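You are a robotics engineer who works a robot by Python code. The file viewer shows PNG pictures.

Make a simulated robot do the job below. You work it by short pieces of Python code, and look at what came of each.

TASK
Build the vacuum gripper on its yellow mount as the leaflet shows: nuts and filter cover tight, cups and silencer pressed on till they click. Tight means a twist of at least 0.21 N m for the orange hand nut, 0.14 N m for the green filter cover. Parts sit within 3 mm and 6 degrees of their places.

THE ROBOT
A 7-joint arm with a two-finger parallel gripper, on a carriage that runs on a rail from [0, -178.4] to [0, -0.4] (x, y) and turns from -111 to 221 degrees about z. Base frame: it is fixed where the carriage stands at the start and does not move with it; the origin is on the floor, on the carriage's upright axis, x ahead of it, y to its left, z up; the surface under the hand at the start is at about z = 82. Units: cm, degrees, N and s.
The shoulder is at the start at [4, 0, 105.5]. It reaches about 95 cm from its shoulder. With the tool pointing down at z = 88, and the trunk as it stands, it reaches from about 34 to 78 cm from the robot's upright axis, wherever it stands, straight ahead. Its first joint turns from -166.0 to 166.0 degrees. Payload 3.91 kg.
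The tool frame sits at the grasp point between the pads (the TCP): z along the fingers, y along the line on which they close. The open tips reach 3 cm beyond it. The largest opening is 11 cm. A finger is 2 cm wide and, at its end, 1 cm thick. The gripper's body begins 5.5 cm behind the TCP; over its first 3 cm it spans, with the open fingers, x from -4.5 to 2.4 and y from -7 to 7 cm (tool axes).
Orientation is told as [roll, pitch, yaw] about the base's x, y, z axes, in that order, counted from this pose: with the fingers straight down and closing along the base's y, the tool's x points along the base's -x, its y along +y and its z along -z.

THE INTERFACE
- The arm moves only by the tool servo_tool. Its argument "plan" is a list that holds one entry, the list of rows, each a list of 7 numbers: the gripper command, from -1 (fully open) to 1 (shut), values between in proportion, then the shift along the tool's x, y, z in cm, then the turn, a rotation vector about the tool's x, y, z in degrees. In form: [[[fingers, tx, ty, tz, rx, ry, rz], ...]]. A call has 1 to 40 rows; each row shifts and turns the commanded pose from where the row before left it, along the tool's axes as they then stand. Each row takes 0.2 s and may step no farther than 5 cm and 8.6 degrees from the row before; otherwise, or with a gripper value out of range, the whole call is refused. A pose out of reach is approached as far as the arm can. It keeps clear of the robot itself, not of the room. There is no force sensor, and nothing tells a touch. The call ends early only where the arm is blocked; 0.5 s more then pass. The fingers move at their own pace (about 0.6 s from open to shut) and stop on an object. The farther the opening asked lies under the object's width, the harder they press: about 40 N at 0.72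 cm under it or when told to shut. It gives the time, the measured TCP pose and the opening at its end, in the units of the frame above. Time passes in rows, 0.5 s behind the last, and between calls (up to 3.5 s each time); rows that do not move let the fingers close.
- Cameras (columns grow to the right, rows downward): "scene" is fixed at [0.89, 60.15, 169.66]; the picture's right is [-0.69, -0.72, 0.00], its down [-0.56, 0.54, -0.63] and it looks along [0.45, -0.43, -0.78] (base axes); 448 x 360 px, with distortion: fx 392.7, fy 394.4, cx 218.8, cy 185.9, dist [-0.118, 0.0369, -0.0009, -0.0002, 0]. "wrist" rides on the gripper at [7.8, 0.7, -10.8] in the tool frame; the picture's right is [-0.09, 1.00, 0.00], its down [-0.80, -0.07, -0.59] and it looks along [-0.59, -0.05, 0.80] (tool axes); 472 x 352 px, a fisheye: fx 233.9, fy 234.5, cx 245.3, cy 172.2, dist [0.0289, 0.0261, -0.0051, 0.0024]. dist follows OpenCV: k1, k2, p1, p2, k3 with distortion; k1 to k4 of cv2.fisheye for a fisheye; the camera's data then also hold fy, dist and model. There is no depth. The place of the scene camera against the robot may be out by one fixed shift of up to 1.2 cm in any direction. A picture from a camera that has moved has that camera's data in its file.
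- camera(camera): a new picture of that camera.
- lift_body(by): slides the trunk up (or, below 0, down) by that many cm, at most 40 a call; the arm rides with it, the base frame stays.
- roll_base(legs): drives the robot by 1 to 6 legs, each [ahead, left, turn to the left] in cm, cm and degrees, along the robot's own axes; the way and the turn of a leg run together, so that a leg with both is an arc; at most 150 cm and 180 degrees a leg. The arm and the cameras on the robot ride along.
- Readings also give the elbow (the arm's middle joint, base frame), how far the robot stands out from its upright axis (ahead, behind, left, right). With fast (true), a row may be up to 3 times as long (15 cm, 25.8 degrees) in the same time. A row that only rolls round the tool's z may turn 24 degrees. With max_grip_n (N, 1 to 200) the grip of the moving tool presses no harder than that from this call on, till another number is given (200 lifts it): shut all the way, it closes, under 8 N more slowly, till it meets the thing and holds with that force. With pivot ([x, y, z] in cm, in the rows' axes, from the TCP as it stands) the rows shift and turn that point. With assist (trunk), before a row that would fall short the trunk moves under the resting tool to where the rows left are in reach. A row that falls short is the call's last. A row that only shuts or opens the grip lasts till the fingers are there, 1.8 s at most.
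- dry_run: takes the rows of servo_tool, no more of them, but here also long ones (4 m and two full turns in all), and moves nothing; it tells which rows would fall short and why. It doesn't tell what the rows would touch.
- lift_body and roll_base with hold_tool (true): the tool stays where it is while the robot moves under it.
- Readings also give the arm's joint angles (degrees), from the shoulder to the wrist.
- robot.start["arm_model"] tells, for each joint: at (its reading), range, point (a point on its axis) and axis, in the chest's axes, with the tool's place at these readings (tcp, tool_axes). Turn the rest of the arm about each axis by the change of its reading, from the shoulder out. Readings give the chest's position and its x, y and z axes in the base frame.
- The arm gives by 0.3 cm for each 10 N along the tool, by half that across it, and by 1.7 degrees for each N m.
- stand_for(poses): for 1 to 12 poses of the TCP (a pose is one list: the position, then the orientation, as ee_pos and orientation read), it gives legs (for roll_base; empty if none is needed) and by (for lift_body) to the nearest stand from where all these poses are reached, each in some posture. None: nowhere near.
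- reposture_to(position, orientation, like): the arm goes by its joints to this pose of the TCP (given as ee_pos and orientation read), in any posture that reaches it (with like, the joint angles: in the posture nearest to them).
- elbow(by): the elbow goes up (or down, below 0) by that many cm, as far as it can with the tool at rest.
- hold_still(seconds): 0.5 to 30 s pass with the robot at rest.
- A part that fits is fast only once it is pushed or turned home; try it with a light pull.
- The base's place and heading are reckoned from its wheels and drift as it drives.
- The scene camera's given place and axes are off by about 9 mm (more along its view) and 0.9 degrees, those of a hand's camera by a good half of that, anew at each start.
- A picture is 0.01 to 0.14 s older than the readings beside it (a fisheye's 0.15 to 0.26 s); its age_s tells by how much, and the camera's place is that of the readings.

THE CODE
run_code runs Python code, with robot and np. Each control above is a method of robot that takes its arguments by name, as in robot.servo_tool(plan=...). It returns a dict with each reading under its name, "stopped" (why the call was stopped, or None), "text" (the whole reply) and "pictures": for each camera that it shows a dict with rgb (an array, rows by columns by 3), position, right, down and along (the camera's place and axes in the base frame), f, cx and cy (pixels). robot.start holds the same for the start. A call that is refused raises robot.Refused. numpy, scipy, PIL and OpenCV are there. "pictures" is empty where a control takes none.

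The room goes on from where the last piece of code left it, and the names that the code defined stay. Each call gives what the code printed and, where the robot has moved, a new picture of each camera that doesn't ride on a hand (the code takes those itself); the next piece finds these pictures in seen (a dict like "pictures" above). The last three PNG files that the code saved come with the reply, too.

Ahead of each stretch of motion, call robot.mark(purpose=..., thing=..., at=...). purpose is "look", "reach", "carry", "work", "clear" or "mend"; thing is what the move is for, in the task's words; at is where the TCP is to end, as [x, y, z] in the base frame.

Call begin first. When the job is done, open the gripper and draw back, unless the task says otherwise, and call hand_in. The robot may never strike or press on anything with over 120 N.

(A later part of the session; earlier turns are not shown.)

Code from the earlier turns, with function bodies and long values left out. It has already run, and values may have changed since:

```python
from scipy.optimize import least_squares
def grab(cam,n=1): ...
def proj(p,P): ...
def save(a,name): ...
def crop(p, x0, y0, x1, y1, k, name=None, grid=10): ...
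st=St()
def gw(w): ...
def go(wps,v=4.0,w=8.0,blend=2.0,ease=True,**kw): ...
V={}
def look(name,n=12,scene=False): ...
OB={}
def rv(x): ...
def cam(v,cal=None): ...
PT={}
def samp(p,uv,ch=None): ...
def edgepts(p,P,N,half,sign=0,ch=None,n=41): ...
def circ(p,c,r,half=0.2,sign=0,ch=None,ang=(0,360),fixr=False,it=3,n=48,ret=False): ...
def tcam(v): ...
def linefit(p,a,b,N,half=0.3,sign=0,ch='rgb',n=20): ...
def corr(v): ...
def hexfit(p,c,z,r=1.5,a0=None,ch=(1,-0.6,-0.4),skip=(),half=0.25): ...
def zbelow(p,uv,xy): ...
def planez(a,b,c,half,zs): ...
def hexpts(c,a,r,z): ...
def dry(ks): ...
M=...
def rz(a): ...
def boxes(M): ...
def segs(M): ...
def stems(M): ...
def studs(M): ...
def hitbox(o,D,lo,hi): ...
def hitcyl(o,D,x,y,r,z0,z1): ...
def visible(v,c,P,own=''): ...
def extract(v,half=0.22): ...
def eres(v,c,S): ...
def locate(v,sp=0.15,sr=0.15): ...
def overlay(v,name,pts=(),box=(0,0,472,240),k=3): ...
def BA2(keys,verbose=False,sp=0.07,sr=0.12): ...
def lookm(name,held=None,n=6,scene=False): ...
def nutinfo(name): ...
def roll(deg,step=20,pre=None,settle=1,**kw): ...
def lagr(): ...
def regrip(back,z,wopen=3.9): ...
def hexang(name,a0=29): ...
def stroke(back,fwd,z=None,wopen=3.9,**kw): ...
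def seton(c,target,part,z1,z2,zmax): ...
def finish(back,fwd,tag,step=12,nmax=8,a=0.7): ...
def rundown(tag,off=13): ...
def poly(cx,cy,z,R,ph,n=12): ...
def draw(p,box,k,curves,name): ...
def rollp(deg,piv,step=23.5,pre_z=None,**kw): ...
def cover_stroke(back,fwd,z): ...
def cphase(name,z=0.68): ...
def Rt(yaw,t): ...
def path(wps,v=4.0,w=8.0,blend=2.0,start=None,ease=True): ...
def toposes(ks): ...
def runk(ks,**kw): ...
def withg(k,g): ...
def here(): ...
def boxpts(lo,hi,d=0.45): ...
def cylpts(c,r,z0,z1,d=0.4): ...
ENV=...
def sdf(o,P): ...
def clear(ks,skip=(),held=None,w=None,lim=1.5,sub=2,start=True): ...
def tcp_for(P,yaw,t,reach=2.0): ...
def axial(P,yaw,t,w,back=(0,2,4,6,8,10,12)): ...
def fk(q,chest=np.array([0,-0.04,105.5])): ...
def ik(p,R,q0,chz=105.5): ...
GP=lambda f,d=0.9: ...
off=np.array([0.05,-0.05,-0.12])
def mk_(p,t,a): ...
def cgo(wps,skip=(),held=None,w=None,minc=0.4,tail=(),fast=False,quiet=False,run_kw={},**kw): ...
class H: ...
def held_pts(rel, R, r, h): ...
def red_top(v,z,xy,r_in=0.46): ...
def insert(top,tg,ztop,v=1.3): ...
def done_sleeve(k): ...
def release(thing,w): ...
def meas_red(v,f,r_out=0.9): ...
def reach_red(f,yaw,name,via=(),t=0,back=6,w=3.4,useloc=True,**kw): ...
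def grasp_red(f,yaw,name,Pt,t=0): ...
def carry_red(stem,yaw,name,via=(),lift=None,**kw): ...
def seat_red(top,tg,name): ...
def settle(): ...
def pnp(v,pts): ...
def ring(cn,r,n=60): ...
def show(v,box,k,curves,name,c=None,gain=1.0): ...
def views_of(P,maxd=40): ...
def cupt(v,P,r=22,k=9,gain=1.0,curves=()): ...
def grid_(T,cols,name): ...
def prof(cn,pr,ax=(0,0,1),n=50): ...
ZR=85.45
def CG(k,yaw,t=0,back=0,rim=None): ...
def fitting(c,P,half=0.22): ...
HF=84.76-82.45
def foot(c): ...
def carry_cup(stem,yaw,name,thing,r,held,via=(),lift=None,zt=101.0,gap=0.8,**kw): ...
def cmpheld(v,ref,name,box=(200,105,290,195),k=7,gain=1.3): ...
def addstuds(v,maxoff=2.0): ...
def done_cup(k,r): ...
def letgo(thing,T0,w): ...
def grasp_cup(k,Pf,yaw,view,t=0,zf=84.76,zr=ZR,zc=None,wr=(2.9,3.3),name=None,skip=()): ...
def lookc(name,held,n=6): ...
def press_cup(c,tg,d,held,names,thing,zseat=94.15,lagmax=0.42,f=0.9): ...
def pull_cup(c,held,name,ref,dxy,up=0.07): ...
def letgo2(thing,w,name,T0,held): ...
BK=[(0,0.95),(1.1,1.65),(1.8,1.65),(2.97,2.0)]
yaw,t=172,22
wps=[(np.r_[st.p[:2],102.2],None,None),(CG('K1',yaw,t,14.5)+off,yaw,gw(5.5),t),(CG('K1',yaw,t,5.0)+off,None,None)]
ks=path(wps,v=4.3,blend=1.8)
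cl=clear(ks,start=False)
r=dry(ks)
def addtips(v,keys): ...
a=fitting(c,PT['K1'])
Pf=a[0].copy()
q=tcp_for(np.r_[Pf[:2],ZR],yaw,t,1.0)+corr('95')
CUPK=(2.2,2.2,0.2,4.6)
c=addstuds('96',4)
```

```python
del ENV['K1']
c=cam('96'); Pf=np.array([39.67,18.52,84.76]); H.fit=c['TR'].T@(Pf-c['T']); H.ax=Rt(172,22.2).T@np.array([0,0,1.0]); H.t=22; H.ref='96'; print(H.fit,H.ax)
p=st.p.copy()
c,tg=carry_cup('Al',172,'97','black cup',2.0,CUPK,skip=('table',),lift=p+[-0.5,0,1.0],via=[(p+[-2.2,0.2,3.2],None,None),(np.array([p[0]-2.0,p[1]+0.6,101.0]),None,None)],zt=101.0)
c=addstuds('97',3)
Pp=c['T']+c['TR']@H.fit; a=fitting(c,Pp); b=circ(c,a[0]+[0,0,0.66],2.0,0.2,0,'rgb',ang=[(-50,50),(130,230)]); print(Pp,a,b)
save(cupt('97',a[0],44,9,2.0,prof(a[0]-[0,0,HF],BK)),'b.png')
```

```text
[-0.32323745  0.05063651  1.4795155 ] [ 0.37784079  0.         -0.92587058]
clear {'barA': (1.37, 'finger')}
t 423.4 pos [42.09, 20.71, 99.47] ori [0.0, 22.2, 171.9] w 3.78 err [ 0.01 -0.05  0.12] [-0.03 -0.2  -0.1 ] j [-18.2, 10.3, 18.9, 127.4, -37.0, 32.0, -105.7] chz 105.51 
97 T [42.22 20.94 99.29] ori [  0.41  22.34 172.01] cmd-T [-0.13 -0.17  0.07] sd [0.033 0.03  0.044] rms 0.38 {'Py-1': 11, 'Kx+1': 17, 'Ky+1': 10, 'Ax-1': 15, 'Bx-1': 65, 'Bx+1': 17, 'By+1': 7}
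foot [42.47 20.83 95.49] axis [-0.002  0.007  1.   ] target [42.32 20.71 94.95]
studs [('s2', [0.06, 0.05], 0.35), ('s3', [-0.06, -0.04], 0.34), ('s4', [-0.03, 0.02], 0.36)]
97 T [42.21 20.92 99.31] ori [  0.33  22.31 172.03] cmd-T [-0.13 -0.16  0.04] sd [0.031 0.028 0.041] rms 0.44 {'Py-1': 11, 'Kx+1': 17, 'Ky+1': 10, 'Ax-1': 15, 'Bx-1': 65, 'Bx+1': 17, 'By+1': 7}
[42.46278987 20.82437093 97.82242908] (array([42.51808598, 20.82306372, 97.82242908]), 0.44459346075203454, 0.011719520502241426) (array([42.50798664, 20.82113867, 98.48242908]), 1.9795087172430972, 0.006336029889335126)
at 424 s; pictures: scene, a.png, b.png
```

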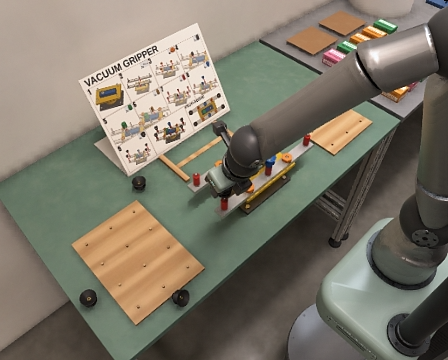

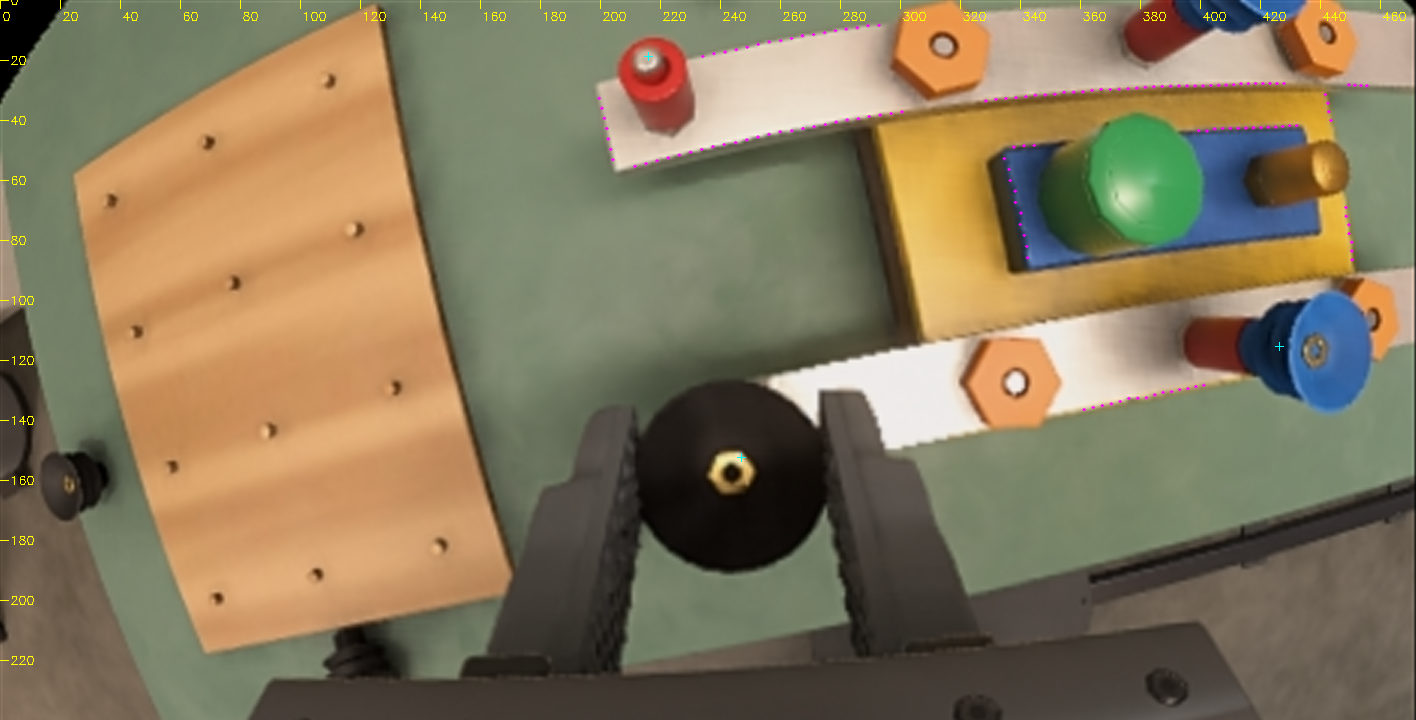

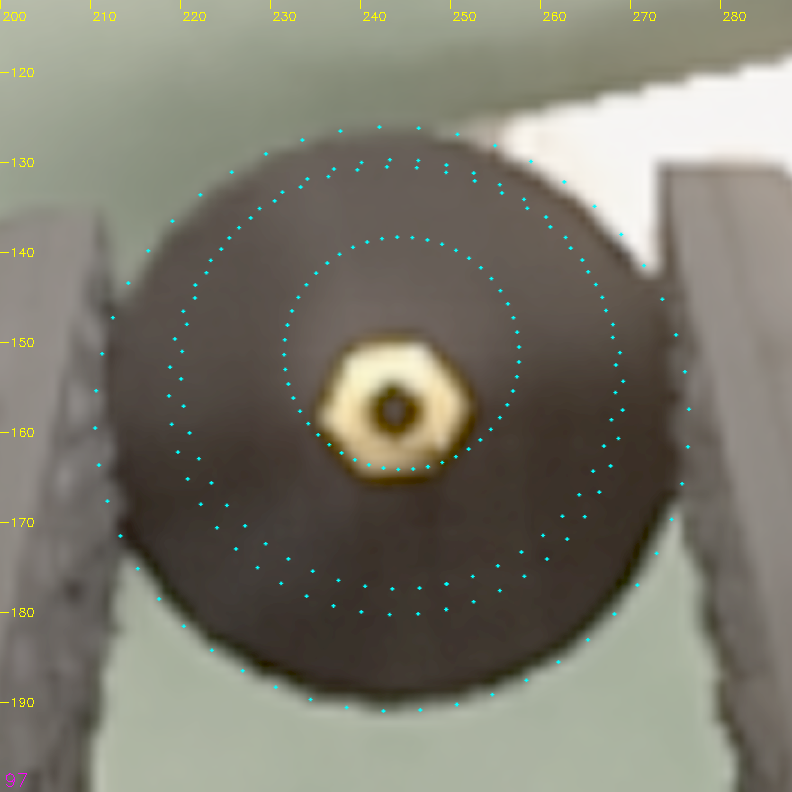

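```python
H.fit=c['TR'].T@(a[0]+[-0.01,0,-0.05]-c['T']); H.ref='97'; H.cmp=dict(box=(195,110,295,200),k=6,gain=2.0)
def press_cup(c,tg,d,held,names,thing,zseat=94.15,lagmax=0.42,f=0.8):
    ft=foot(c); mk_('work',thing,[st.p[0]+d[0],st.p[1]+d[1],c['T'][2]-(ft[2]-zseat)])
    p0=st.p+[d[0],d[1],0]; dz=ft[2]-tg[2]; zs=st.p[2]-(ft[2]-zseat)
    r=go([(p0+[0,0,-0.22],None,None),(p0+[0,0,-dz-0.55],None,None)],v=0.7,blend=0.08)
    e=r['ee_pos'][2]-st.p[2]; print('lag',round(e,2)); assert e<lagmax,'did not enter'
    z=st.R[:,2]; C=0.015*np.eye(3)+0.015*np.outer(z,z); u=C@[0,0,-1.0]; u=u/abs(u[2])*f
    s=np.array([p0[0],p0[1],zs])
    r=go([(s,None,None),(s+u,None,None)],v=0.45,blend=0.05); print('lag',round(r['ee_pos'][2]-st.p[2],2))
    c=lookc(names[0],held); print('foot',np.round(foot(c),2)); cmpheld(names[0],H.ref,'a.png',**H.cmp)
    return c
fr=corr('97'); ft=foot(c); print(ft)
c=press_cup(c,tg,(42.32-ft[0],20.72-ft[1]),CUPK,['98'],'black cup')
assert foot(c)[2]<94.35
T0,c=pull_cup(c,CUPK,'99','98',fr[:2],up=fr[2]+0.08)
```

```text
[42.51082844 20.81015382 95.46246678]
t 424.9 pos [41.84, 20.65, 98.52] ori [0.0, 22.2, 172.0] w 3.78 err [-0.05 -0.02  0.23] [-0.03 -0.2   0.  ] j [-18.8, 11.2, 18.3, 128.3, -39.1, 30.7, -103.4] chz 105.51 
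lag 0.23
t 426.0 pos [41.85, 20.58, 98.21] ori [-0.1, 22.3, 172.1] w 3.78 err [-0.19 -0.07  0.97] [ 0.05 -0.31  0.14] j [-19.2, 11.7, 18.0, 128.5, -40.4, 30.1, -102.1] chz 105.3 
lag 0.97
98 T [42.01 20.89 97.95] ori [  0.28  22.45 172.11] cmd-T [ 0.03 -0.24 -0.71] sd [0.031 0.027 0.04 ] rms 0.41 {'Py-1': 11, 'Kx+1': 16, 'Ky+1': 10, 'Ax-1': 17, 'Bx-1': 61, 'Bx+1': 8, 'By+1': 7}
studs [('s2', [0.05, 0.04], 0.36)]
98 T [42.   20.88 97.96] ori [  0.24  22.46 172.11] cmd-T [ 0.04 -0.23 -0.72] sd [0.031 0.026 0.04 ] rms 0.44 {'Py-1': 11, 'Kx+1': 16, 'Ky+1': 10, 'Ax-1': 17, 'Bx-1': 61, 'Bx+1': 8, 'By+1': 7}
foot [42.31 20.78 94.11]
t 426.9 pos [41.86, 20.59, 98.21] ori [-0.1, 22.2, 172.0] w 3.78 err [-0.01 -0.13  0.13] [ 0.06 -0.21  0.04] j [-19.1, 11.5, 18.2, 128.5, -40.0, 30.3, -102.4] chz 105.45 
99 T [42.01 20.9  97.95] ori [  0.35  22.4  172.1 ] cmd-T [-0.14 -0.18  0.13] sd [0.03  0.026 0.04 ] rms 0.4 {'Py-1': 11, 'Kx+1': 16, 'Ky+1': 10, 'Ax-1': 17, 'Bx-1': 61, 'Bx+1': 8, 'By+1': 7}
studs [('s2', [0.04, 0.04], 0.37)]
99 T [42.   20.89 97.96] ori [  0.31  22.4  172.11] cmd-T [-0.13 -0.17  0.12] sd [0.029 0.025 0.039] rms 0.43 {'Py-1': 11, 'Kx+1': 16, 'Ky+1': 10, 'Ax-1': 17, 'Bx-1': 61, 'Bx+1': 8, 'By+1': 7}
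rise [0.006 0.011 0.003] ee [41.86, 20.59, 98.21]
at 427 s; pictures: scene, a.png, b.png
```

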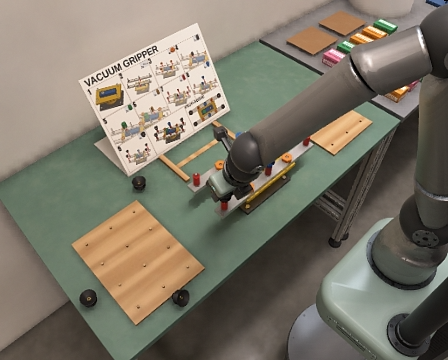

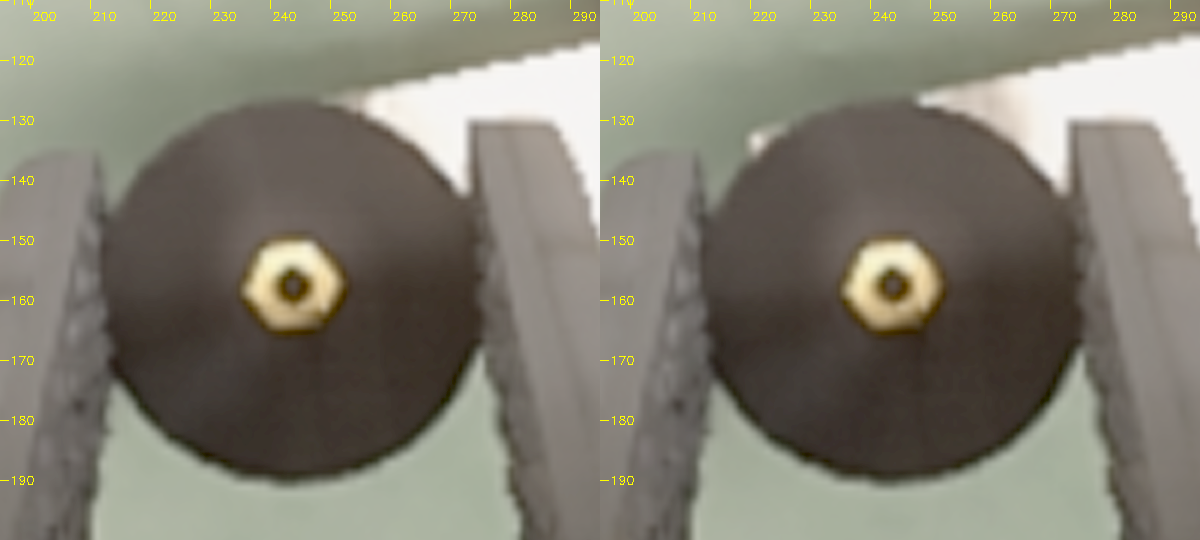

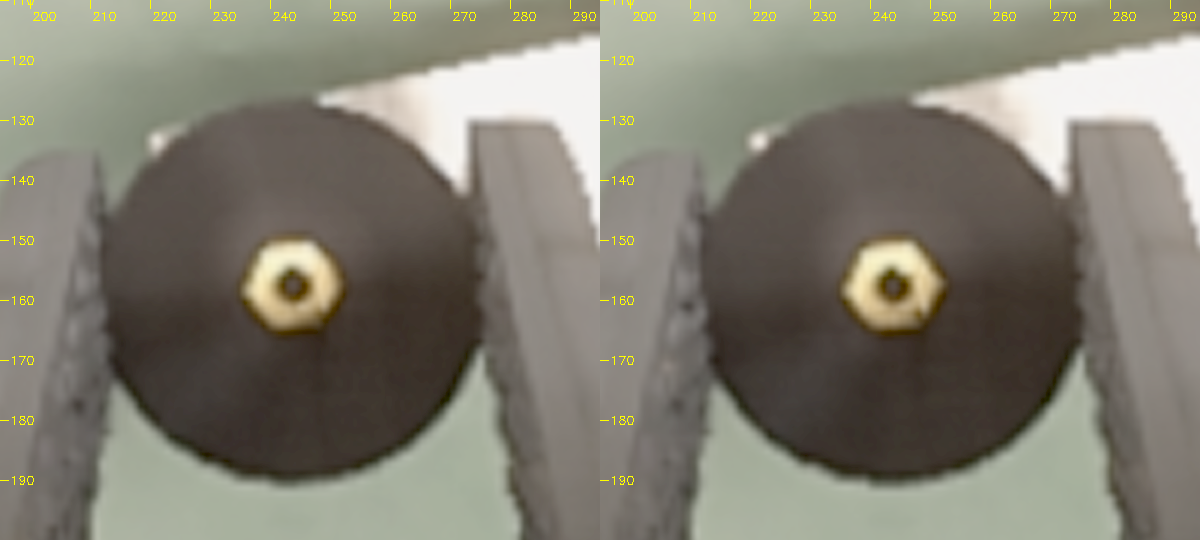

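```python
go([(st.p+[0,0,0.07],None,None)],v=0.45)
c=lookc('100',CUPK,8); d=c['T']-T0; print('rise',np.round(d,3)); assert d[2]<0.03
c=letgo2('black cup',5.6,'101',T0,CUPK); done_cup('Al',2.0)
overlay('101','a.png',list(stems(M).values()),k=3)
```

```text
t 427.7 pos [41.86, 20.59, 98.21] ori [-0.1, 22.2, 172.0] w 3.78 err [-0.01 -0.13  0.06] [ 0.06 -0.21  0.04] j [-19.1, 11.5, 18.2, 128.5, -40.0, 30.2, -102.5] chz 105.47 
100 T [42.02 20.9  97.95] ori [  0.35  22.37 172.1 ] cmd-T [-0.15 -0.17  0.2 ] sd [0.03  0.026 0.04 ] rms 0.41 {'Py-1': 11, 'Kx+1': 16, 'Ky+1': 10, 'Ax-1': 17, 'Bx-1': 61, 'Bx+1': 8, 'By+1': 7}
studs [('s2', [0.04, 0.04], 0.36)]
100 T [42.01 20.89 97.96] ori [  0.3   22.37 172.11] cmd-T [-0.14 -0.16  0.18] sd [0.029 0.025 0.039] rms 0.45 {'Py-1': 11, 'Kx+1': 16, 'Ky+1': 10, 'Ax-1': 17, 'Bx-1': 61, 'Bx+1': 8, 'By+1': 7}
rise [0.011 0.009 0.005]
t 428.3 pos [41.94, 20.83, 98.39] ori [-0.1, 22.2, 172.0] w 5.56 err [0.07 0.11 0.24] [ 0.06 -0.21  0.04] j [-18.9, 11.4, 18.3, 128.2, -39.5, 30.5, -103.1] chz 105.49 
101 T [42.13 20.83 98.19] ori [  0.31  22.49 172.19] cmd-T [-0.26 -0.1  -0.04] sd [0.031 0.026 0.04 ] rms 0.38 {'Py-1': 11, 'Kx+1': 16, 'Ky+1': 10, 'Ax-1': 15, 'Bx-1': 61, 'Bx+1': 12, 'By+1': 7}
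studs [('s2', [0.04, 0.04], 0.35)]
101 T [42.12 20.82 98.2 ] ori [  0.27  22.5  172.2 ] cmd-T [-0.25 -0.1  -0.05] sd [0.03  0.025 0.039] rms 0.4 {'Py-1': 11, 'Kx+1': 16, 'Ky+1': 10, 'Ax-1': 15, 'Bx-1': 61, 'Bx+1': 12, 'By+1': 7}
spring [ 0.125 -0.059  0.244] pull N 8.1
at 428 s; pictures: scene, a.png
```

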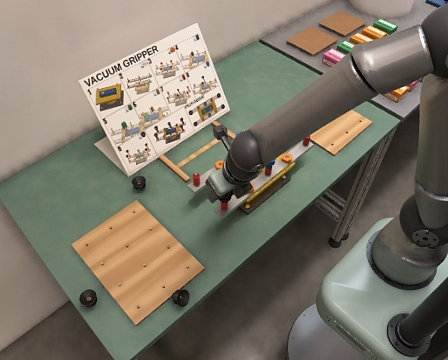

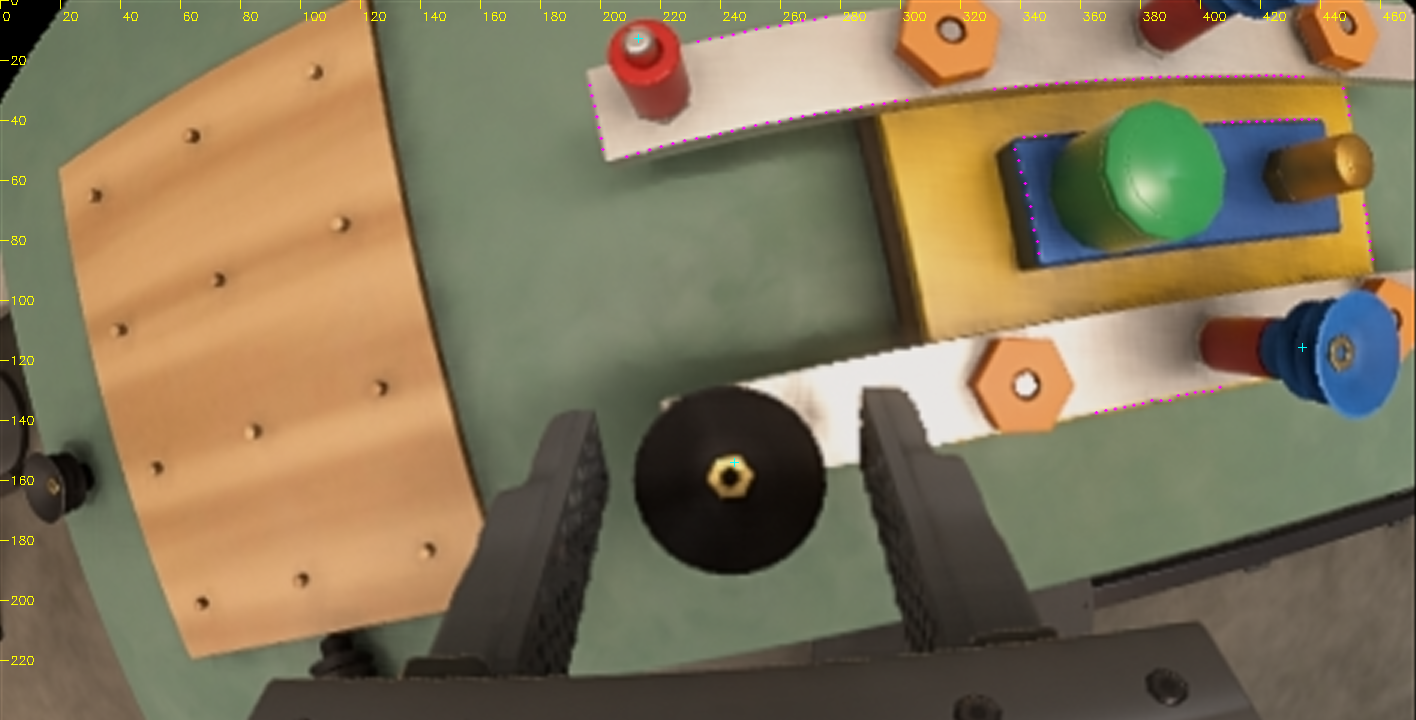

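```python
print(views_of(PT['K4'],60)); print([ (k) for k in OB if k[1]=='K4'])
V['S101']=grab('scene',12)
T_=[cupt(v,PT['K4'],26,8,2.2) for v in ['95','97','83']]
sc=cam('S101') if False else None
o=crop(V['S101'],160,275,202,317,416/42,None,10); o=np.clip(255*(o/255.)**(1/2.2),0,255).astype(np.uint8)[:416,:416]
if o.shape[0]<416: o=np.pad(o,((0,416-o.shape[0]),(0,416-o.shape[1]),(0,0)))
grid_(T_+[o],2,'a.png')
```

```text
[('29', 41.5, 33.0, [60, 187]), ('38', 48.7, 32.0, [85, 212])]
[('S0', 'K4'), ('0', 'K4')]
at 428 s; pictures: a.png
```

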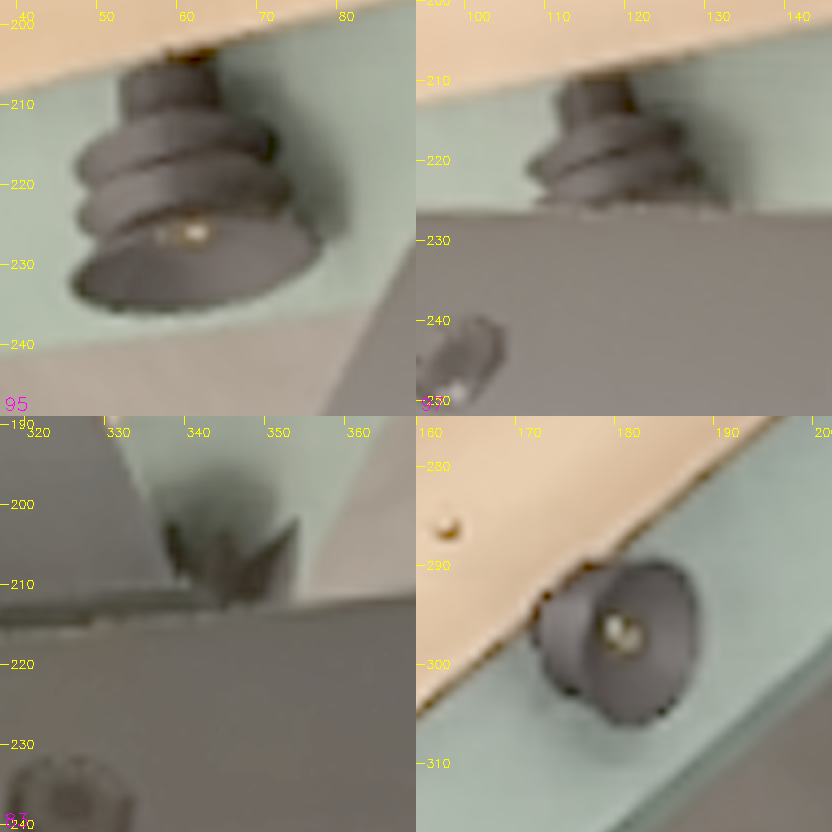

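```python
print(OB[('S0','K4')],OB[('0','K4')])
def axv(el,az): el,az=np.radians([el,az]); return np.array([np.cos(el)*np.cos(az),np.cos(el)*np.sin(az),np.sin(el)])
def rimdist(c,F,ax,uvs,h=0.66,r=2.0,sh=(0,0)):
    Q=proj(c,prof(F,[(h,r)],ax,400)[0])+sh; return np.array([np.linalg.norm(Q-u,axis=1).min() for u in uvs])
c95=cam('95'); cS=cam('S101')
r95=np.array([(46.6,232.5),(78.3,227.3),(60,236),(63,223.8),(52,235.6),(70,234),(75,231.3),(72,224),(54,226)]); rS=np.array([(184,289.3),(181.8,306.3),(177,298),(188.6,297.5),(187.5,292),(186.5,303.3),(179,292)])
def res(x):
    F=x[:3]; ax=axv(x[3],x[4]); sh=x[5:7]
    low=min(Q[:,2].min() for Q in prof(F-HF*ax,[(0,0.87),(1.1,1.65),(1.8,1.65),(2.97,2.0)],ax,90))
    return np.r_[rimdist(c95,F,ax,r95)/0.4,(proj(c95,F)[0]-[60.5,226])/0.7,rimdist(cS,F,ax,rS,sh=sh)/0.3,(proj(cS,F)[0]+sh-[180.8,296.7])/0.3,sh/0.7,(low-82.45)/0.1]
for e0 in (30,60):
    o=least_squares(res,[34.2,42.3,84.4,e0,190,0,0],loss='soft_l1'); print(np.round(o.x,2),o.cost)
K4=o.x.copy(); ax=axv(K4[3],K4[4]); cv=prof(K4[:3]-HF*ax,[(0,0.87),(0.8,0.87),(1.1,1.65),(1.8,1.65),(2.97,2.0)],ax)
grid_([cupt('95',K4[:3],26,8,2.2,cv),cupt('97',K4[:3],26,8,2.2,cv),cupt('S101',K4[:3],16,13,2.2,cv),cupt('0',K4[:3],26,8,2.2,cv)],2,'a.png')
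```

```text
[180.6 297. ] [467.5  43.3]
[3.418e+01 4.238e+01 8.448e+01 3.006e+01 1.990e+02 3.900e-01 7.000e-02] 7.353533616112983
[3.4180e+01 4.2380e+01 8.4480e+01 3.0060e+01 1.9906e+02 4.0000e-01
 7.0000e-02] 7.347146514942165
at 428 s; pictures: a.png
```

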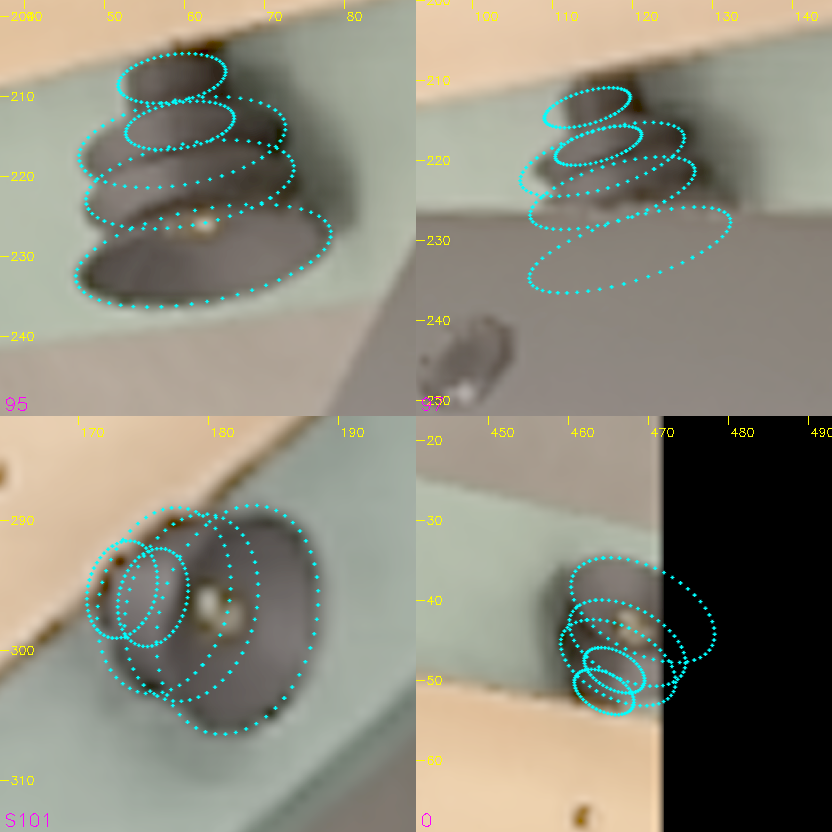

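```python
PT['K4']=K4[:3].copy(); ENV['K4']=('c',(34.6,42.5),2.4,82.4,86.6)
for v in ['97','101']:
    c=cam(v); print(v,np.round(fitting(c,np.r_[PT['K3'][:2],84.76],0.3)[0],2))
for k in ['K3','K2']:
    for yaw in (60,90,110,130,150,172):
        ks=[np.r_[CG(k,yaw,0,b),yaw,gw(5.8),0] for b in (0,2,4,6,8,10,12,15)]
        print(k,yaw,clear(ks,skip=(k,),start=False,lim=3))
yaw=150
wps=[(st.p-st.R[:,2]*4.2,None,None),(CG('K3',yaw,0,9)+off,yaw,gw(6.0),0),(CG('K3',yaw,0,4.2)+off,None,None),(CG('K3',yaw,0,0)+off,None,None),(CG('K3',yaw,0,6)+off,None,None)]
ks=path(wps,v=4.3,blend=1.8); cl=clear(ks,start=False,skip=('K3',)); print(len(ks),cl); r=dry(ks)
```

```text
97 [48.41 58.   84.76]
101 [48.39 58.01 84.76]
K3 60 {'table': (1.0, 'finger'), 'boardL': (1.74, 'finger')}
K3 90 {'table': (1.0, 'finger')}
K3 110 {'table': (1.0, 'finger'), 'boardL': (2.29, 'finger')}
K3 130 {'table': (1.0, 'finger'), 'boardL': (1.29, 'finger')}
K3 150 {'boardL': (0.71, 'finger'), 'table': (1.0, 'finger')}
K3 172 {'boardL': (0.59, 'finger'), 'table': (1.0, 'finger')}
K2 60 {'boardL': (0.78, 'finger'), 'table': (1.0, 'finger'), 'leaf': (2.48, 'finger')}
K2 90 {'table': (1.0, 'finger'), 'leaf': (2.45, 'finger'), 'boardL': (2.57, 'finger')}
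K2 110 {'table': (1.0, 'finger'), 'leaf': (2.35, 'finger')}
K2 130 {'table': (1.0, 'finger'), 'leaf': (2.76, 'finger')}
K2 150 {'table': (1.0, 'finger')}
K2 172 {'table': (1.0, 'finger'), 'boardL': (2.53, 'finger')}
15 {'cupAl': (0.64, 'finger'), 'boardL': (1.29, 'finger')}
every row is in reach
at 428 s; pictures: scene
```

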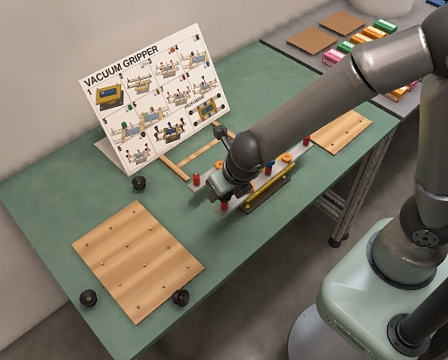

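```python
yaw=135; PT['K3']=np.array([48.35,58.2,84.76])
mk_('reach','black cup',CG('K3',yaw))
wps=[(st.p-st.R[:,2]*4.6,None,None),(CG('K3',yaw,0,9)+off,yaw,gw(6.0),0),(CG('K3',yaw,0,4.2)+off,None,None)]
cgo(wps,v=4.3,blend=1.8,minc=0.3); settle()
look('102',8); c=cam('102'); print(c['T'],st.p)
a=fitting(c,PT['K3'],0.4); a=fitting(c,a[0]); print(a)
b=circ(c,[a[0][0],a[0][1],85.42],2.0,0.2,0,'rgb'); print(b)
overlay('102','a.png',[PT['K3'],PT['K4']],k=3)
save(cupt('102',a[0],40,9,2.0,prof([a[0][0],a[0][1],82.45],BK)),'b.png')
```

```text
clear {'cupAl': (0.75, 'finger')}
t 431.4 pos [48.48, 58.04, 90.55] ori [0.1, 0.2, 134.8] w 5.97 err [ 0.08 -0.11  0.02] [-0.21 -0.07 -0.2 ] j [-47.2, 71.8, 21.7, 30.5, -21.1, 79.8, -76.5] chz 105.48 
[48.29940694 58.22224797 90.60408811] [48.4  58.15 90.53]
(array([48.05244321, 58.22561703, 84.76      ]), 0.44281634659148816, 0.008916341910092634)
(array([48.06165484, 58.19951602, 85.42      ]), 1.9995332683598397, 0.0111427056869835)
at 432 s; pictures: scene, a.png, b.png
```

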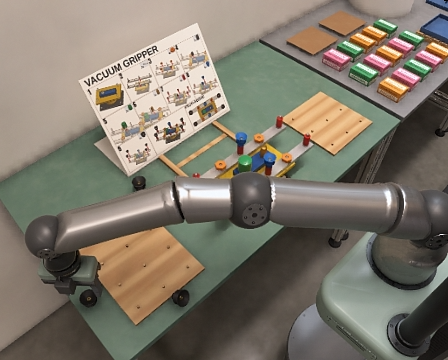

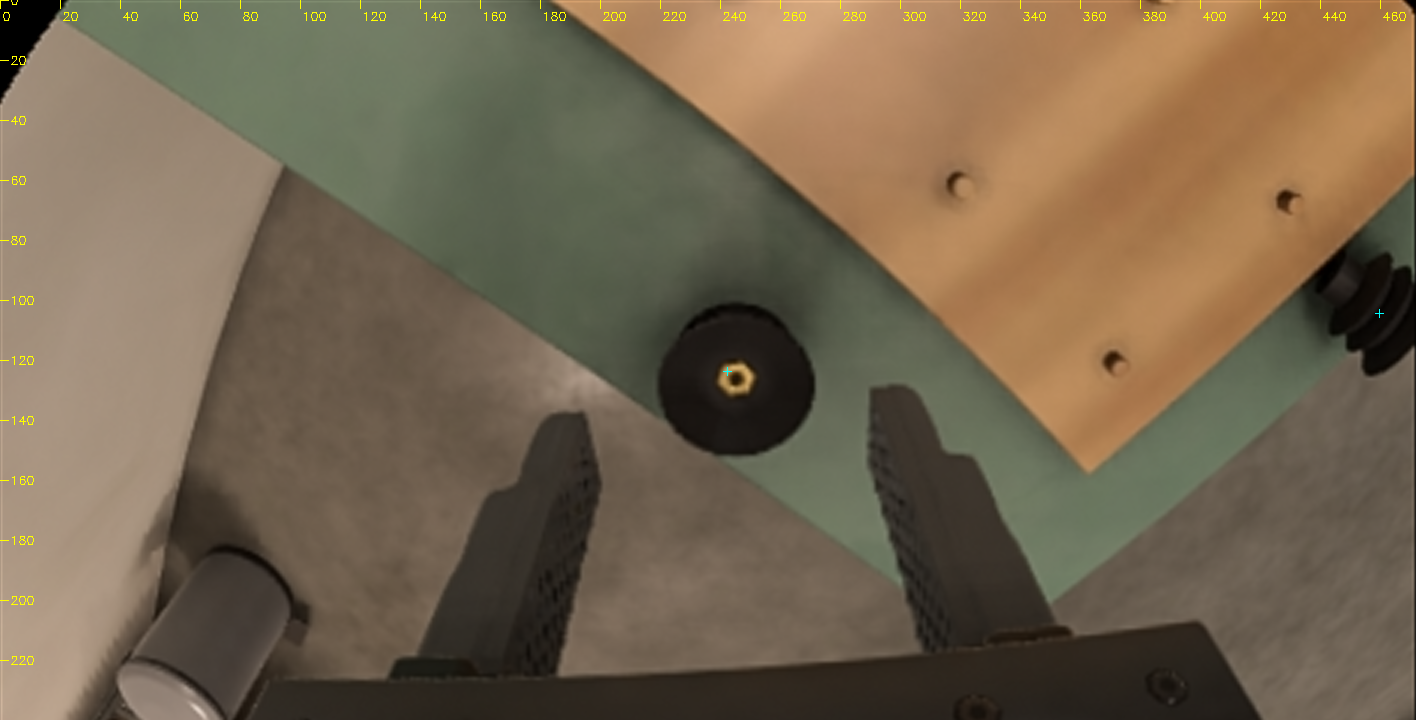

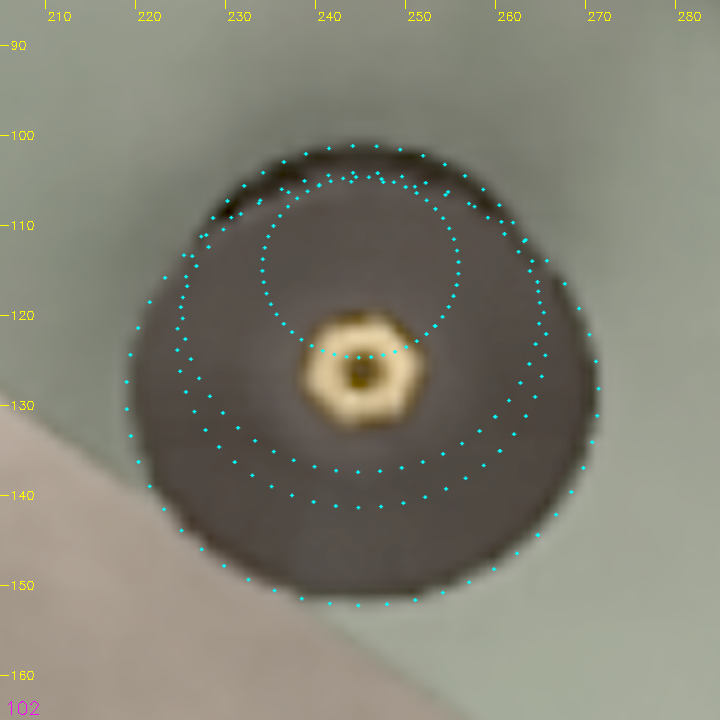

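```python
CUPK=(2.2,2.2,0.9,4.1)
c,a=grasp_cup('K3',a[0],135,'102',zc=86.3,name='103',wr=(3.6,4.1))
assert np.linalg.norm(H.fit-[0,0.04,1.7])<0.4
H.fit=H.fit+0.12*np.array([0.53,0.045,-0.85])
p=st.p.copy(); tg=stems(M)['Bl']
c,tg=carry_cup('Bl',135,'104','black cup',2.0,CUPK,skip=('table',),lift=p+[0,0,4.0],via=[(np.array([51.6,28.5,101.0]),None,None)])
c=addstuds('104'); print(foot(c),tg)
cmpheld('104','103','b.png',**H.cmp)
show('104',(220,95,265,140),16,[ring([tg[0],tg[1],94.15],0.9),ring([tg[0],tg[1],94.15],0.46,30),ring([tg[0],tg[1],91.2],0.9)],'c.png',gain=1.3);
```

```text
clear {'boardL': (0.8, 'finger'), 'table': (0.85, 'finger')}
t 434.0 pos [48.2, 58.09, 86.46] ori [0.0, 0.2, 134.8] w 3.86 err [ 0.05 -0.06  0.16] [-0.14 -0.14 -0.2 ] j [-47.0, 73.7, 21.3, 33.1, -21.3, 75.3, -75.9] chz 105.48 
T [48.14 58.31 86.35] fit (array([48.05609013, 58.34089234, 84.76      ]), 0.45282011347304457, 0.013287879647129686)
[-0.08249643  0.04214493  1.59302355] [ 0.00490908 -0.00234119 -0.99998521]
t 437.1 pos [52.8, 20.53, 99.42] ori [0.1, 0.2, 134.8] w 3.86 err [ 0.03 -0.08  0.07] [-0.21 -0.07 -0.2 ] j [-4.5, 29.8, 24.6, 96.7, -14.5, 56.6, -100.5] chz 105.48 
104 T [52.81 20.73 99.51] ori [-8.0000e-02  1.4000e-01  1.3494e+02] cmd-T [-0.04 -0.11 -0.16] sd [0.03  0.032 0.061] rms 0.49 {'Kx-1': 11, 'Kx+1': 13, 'Ky+1': 9, 'Ax-1': 32, 'Ax+1': 32, 'Bx-1': 25}
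foot [52.77 20.71 95.71] axis [ 0.002 -0.001  1.   ] target [52.71 20.63 94.95]
studs [('s2', [-0.01, 0.06], 0.37), ('s4', [-0.04, 0.07], 0.38)]
104 T [52.82 20.7  99.51] ori [-7.0000e-02  1.2000e-01  1.3492e+02] cmd-T [-0.05 -0.09 -0.16] sd [0.029 0.031 0.061] rms 0.57 {'Kx-1': 11, 'Kx+1': 13, 'Ky+1': 10, 'Ax-1': 32, 'Ax+1': 32, 'Bx-1': 25}
[52.76937784 20.68256483 95.70558985] [52.71071566 20.6271945  94.95      ]
at 438 s; pictures: scene, a.png, b.png, c.png
```

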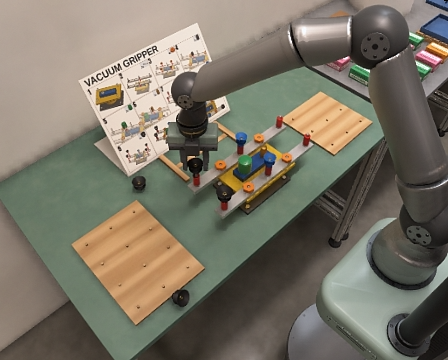

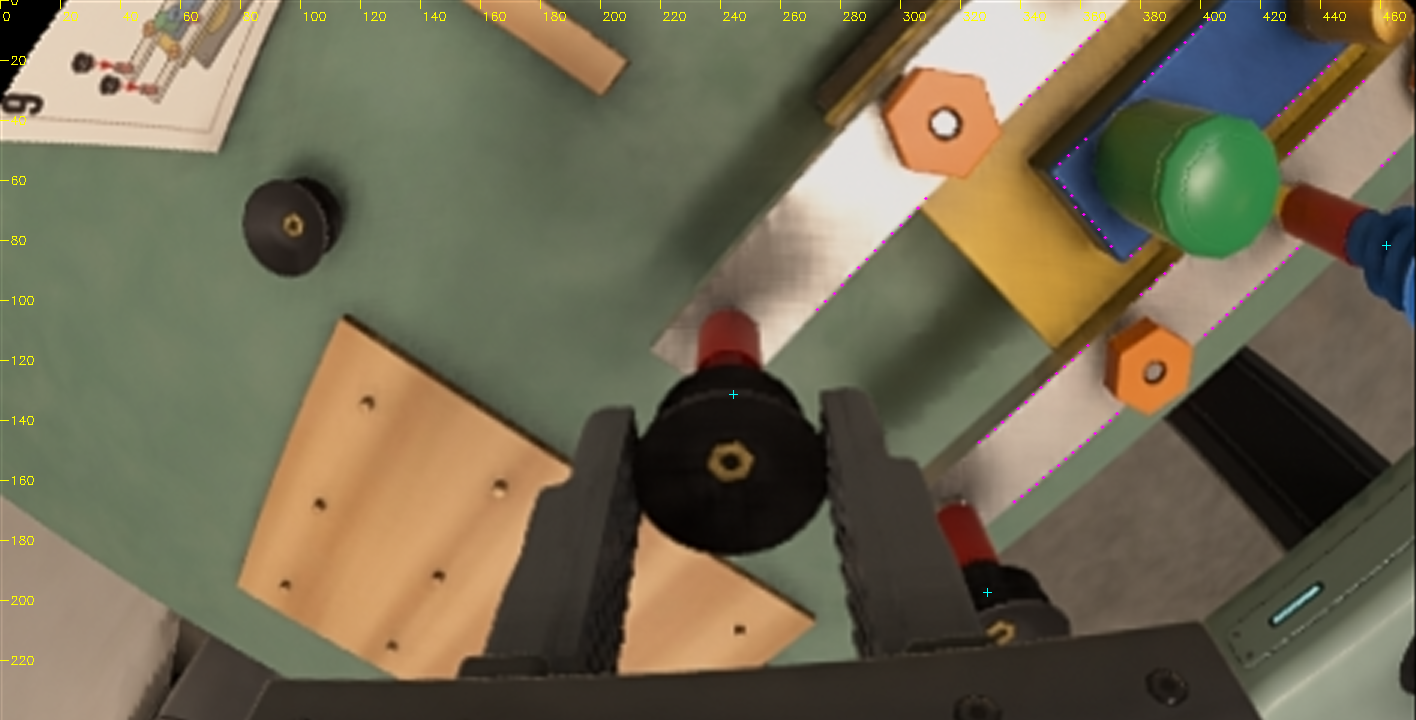

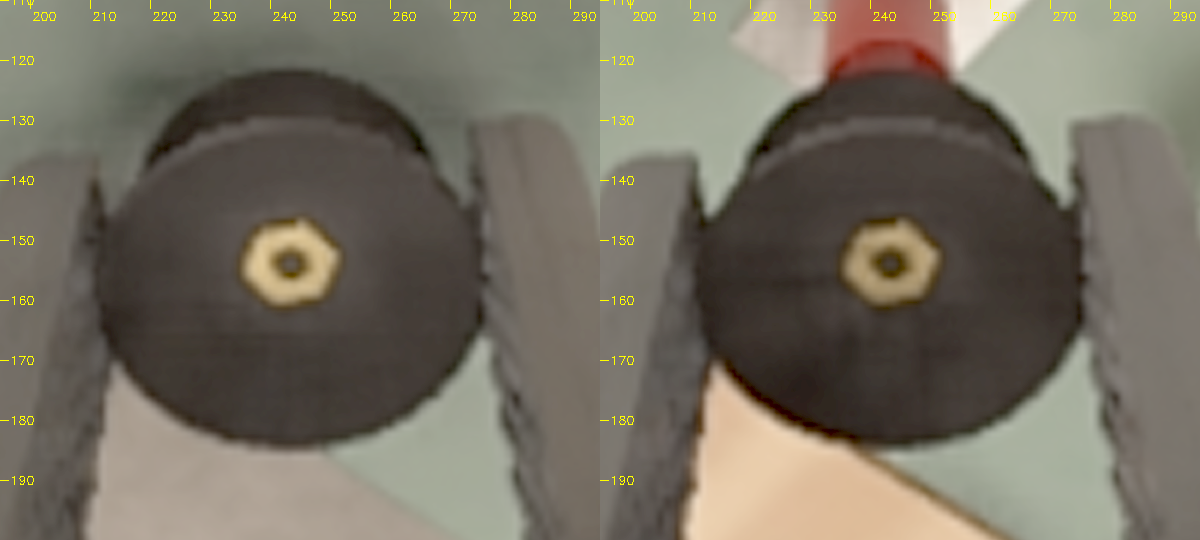

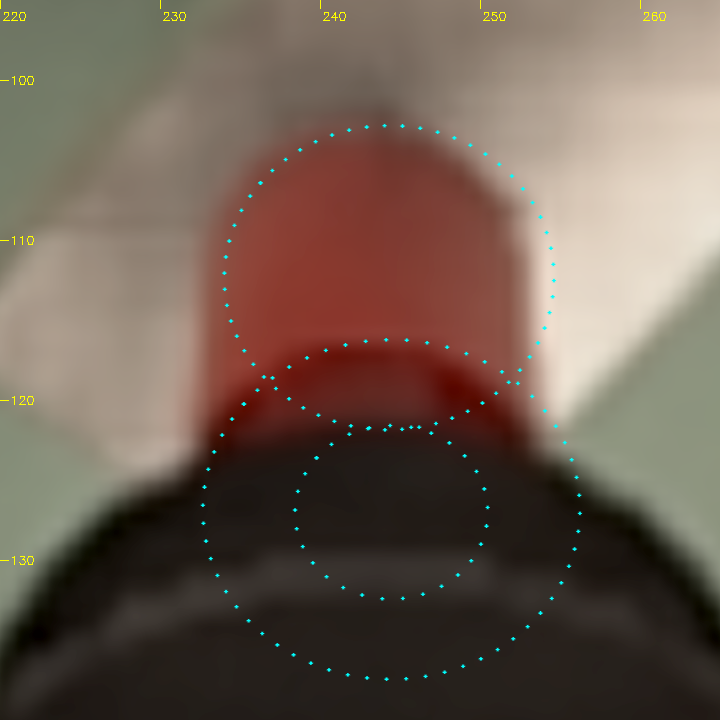

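```python
fr=corr('104')
c=press_cup(c,tg,(-0.015,-0.015),CUPK,['105'],'black cup')
assert foot(c)[2]<94.36
T0,c=pull_cup(c,CUPK,'106','105',fr[:2],up=fr[2]+0.13)
assert c['T'][2]-T0[2]<0.03
c=letgo2('black cup',5.8,'107',T0,CUPK); done_cup('Bl',2.0)
overlay('107','c.png',list(stems(M).values())+[PT['K2']],k=3)
```

```text
t 438.7 pos [52.83, 20.58, 98.25] ori [0.1, 0.1, 134.8] w 3.86 err [ 0.08 -0.02  0.2 ] [-0.14  0.   -0.2 ] j [-4.8, 30.7, 24.3, 97.4, -15.0, 55.0, -100.0] chz 105.48 
lag 0.2
t 439.5 pos [52.84, 20.63, 98.08] ori [0.2, 0.2, 134.8] w 3.86 err [0.09 0.03 1.08] [-0.28  0.   -0.2 ] j [-5.0, 31.1, 24.2, 97.2, -15.3, 55.0, -99.8] chz 105.56 
lag 1.08
105 T [52.73 20.77 98.09] ori [1.1000e-01 3.2000e-01 1.3498e+02] cmd-T [ 0.03 -0.17 -1.1 ] sd [0.028 0.034 0.057] rms 0.58 {'Kx-1': 9, 'Kx+1': 13, 'Ky+1': 10, 'Ax-1': 29, 'Ax+1': 28, 'Bx-1': 23}
studs [('s2', [-0.02, -0.01], 0.38), ('s4', [-0.05, 0.02], 0.38)]
105 T [52.73 20.77 98.09] ori [1.1000e-01 3.1000e-01 1.3497e+02] cmd-T [ 0.02 -0.17 -1.1 ] sd [0.028 0.031 0.056] rms 0.6 {'Kx-1': 9, 'Kx+1': 13, 'Ky+1': 10, 'Ax-1': 29, 'Ax+1': 28, 'Bx-1': 23}
foot [52.68 20.73 94.29]
t 440.5 pos [52.84, 20.63, 98.08] ori [0.0, 0.2, 134.6] w 3.86 err [ 0.16 -0.05  0.01] [-0.14 -0.14 -0.4 ] j [-5.0, 30.8, 24.2, 97.4, -15.3, 55.1, -99.7] chz 105.35 
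106 T [52.73 20.78 98.1 ] ori [  0.17   0.36 134.97] cmd-T [-0.05 -0.11 -0.03] sd [0.028 0.035 0.058] rms 0.61 {'Kx-1': 9, 'Kx+1': 13, 'Ky+1': 10, 'Ax-1': 29, 'Ax+1': 28, 'Bx-1': 23}
studs [('s2', [-0.03, 0.0], 0.38), ('s4', [-0.05, 0.03], 0.39)]
106 T [52.74 20.78 98.1 ] ori [  0.18   0.35 134.96] cmd-T [-0.06 -0.1  -0.03] sd [0.028 0.031 0.058] rms 0.63 {'Kx-1': 9, 'Kx+1': 13, 'Ky+1': 10, 'Ax-1': 29, 'Ax+1': 28, 'Bx-1': 23}
rise [0.006 0.012 0.003] ee [52.84, 20.63, 98.08]
t 441.6 pos [52.77, 20.81, 98.26] ori [0.3, 0.3, 134.8] w 5.82 err [0.09 0.13 0.19] [-0.42  0.   -0.2 ] j [-5.1, 30.8, 24.3, 97.2, -15.3, 55.2, -99.6] chz 105.38 
107 T [52.74 20.97 98.23] ori [8.0000e-02 3.0000e-01 1.3489e+02] cmd-T [-0.05 -0.29 -0.16] sd [0.027 0.03  0.059] rms 0.57 {'Kx-1': 9, 'Kx+1': 12, 'Ky+1': 10, 'Ax-1': 24, 'Ax+1': 25, 'Bx-1': 23}
studs [('s2', [-0.02, 0.03], 0.38), ('s4', [-0.05, 0.04], 0.38)]
107 T [52.75 20.96 98.23] ori [9.0000e-02 2.8000e-01 1.3488e+02] cmd-T [-0.07 -0.28 -0.17] sd [0.027 0.028 0.059] rms 0.59 {'Kx-1': 9, 'Kx+1': 12, 'Ky+1': 10, 'Ax-1': 24, 'Ax+1': 25, 'Bx-1': 23}
spring [0.016 0.193 0.14 ] pull N 4.7
at 442 s; pictures: scene, a.png, b.png, c.png
```

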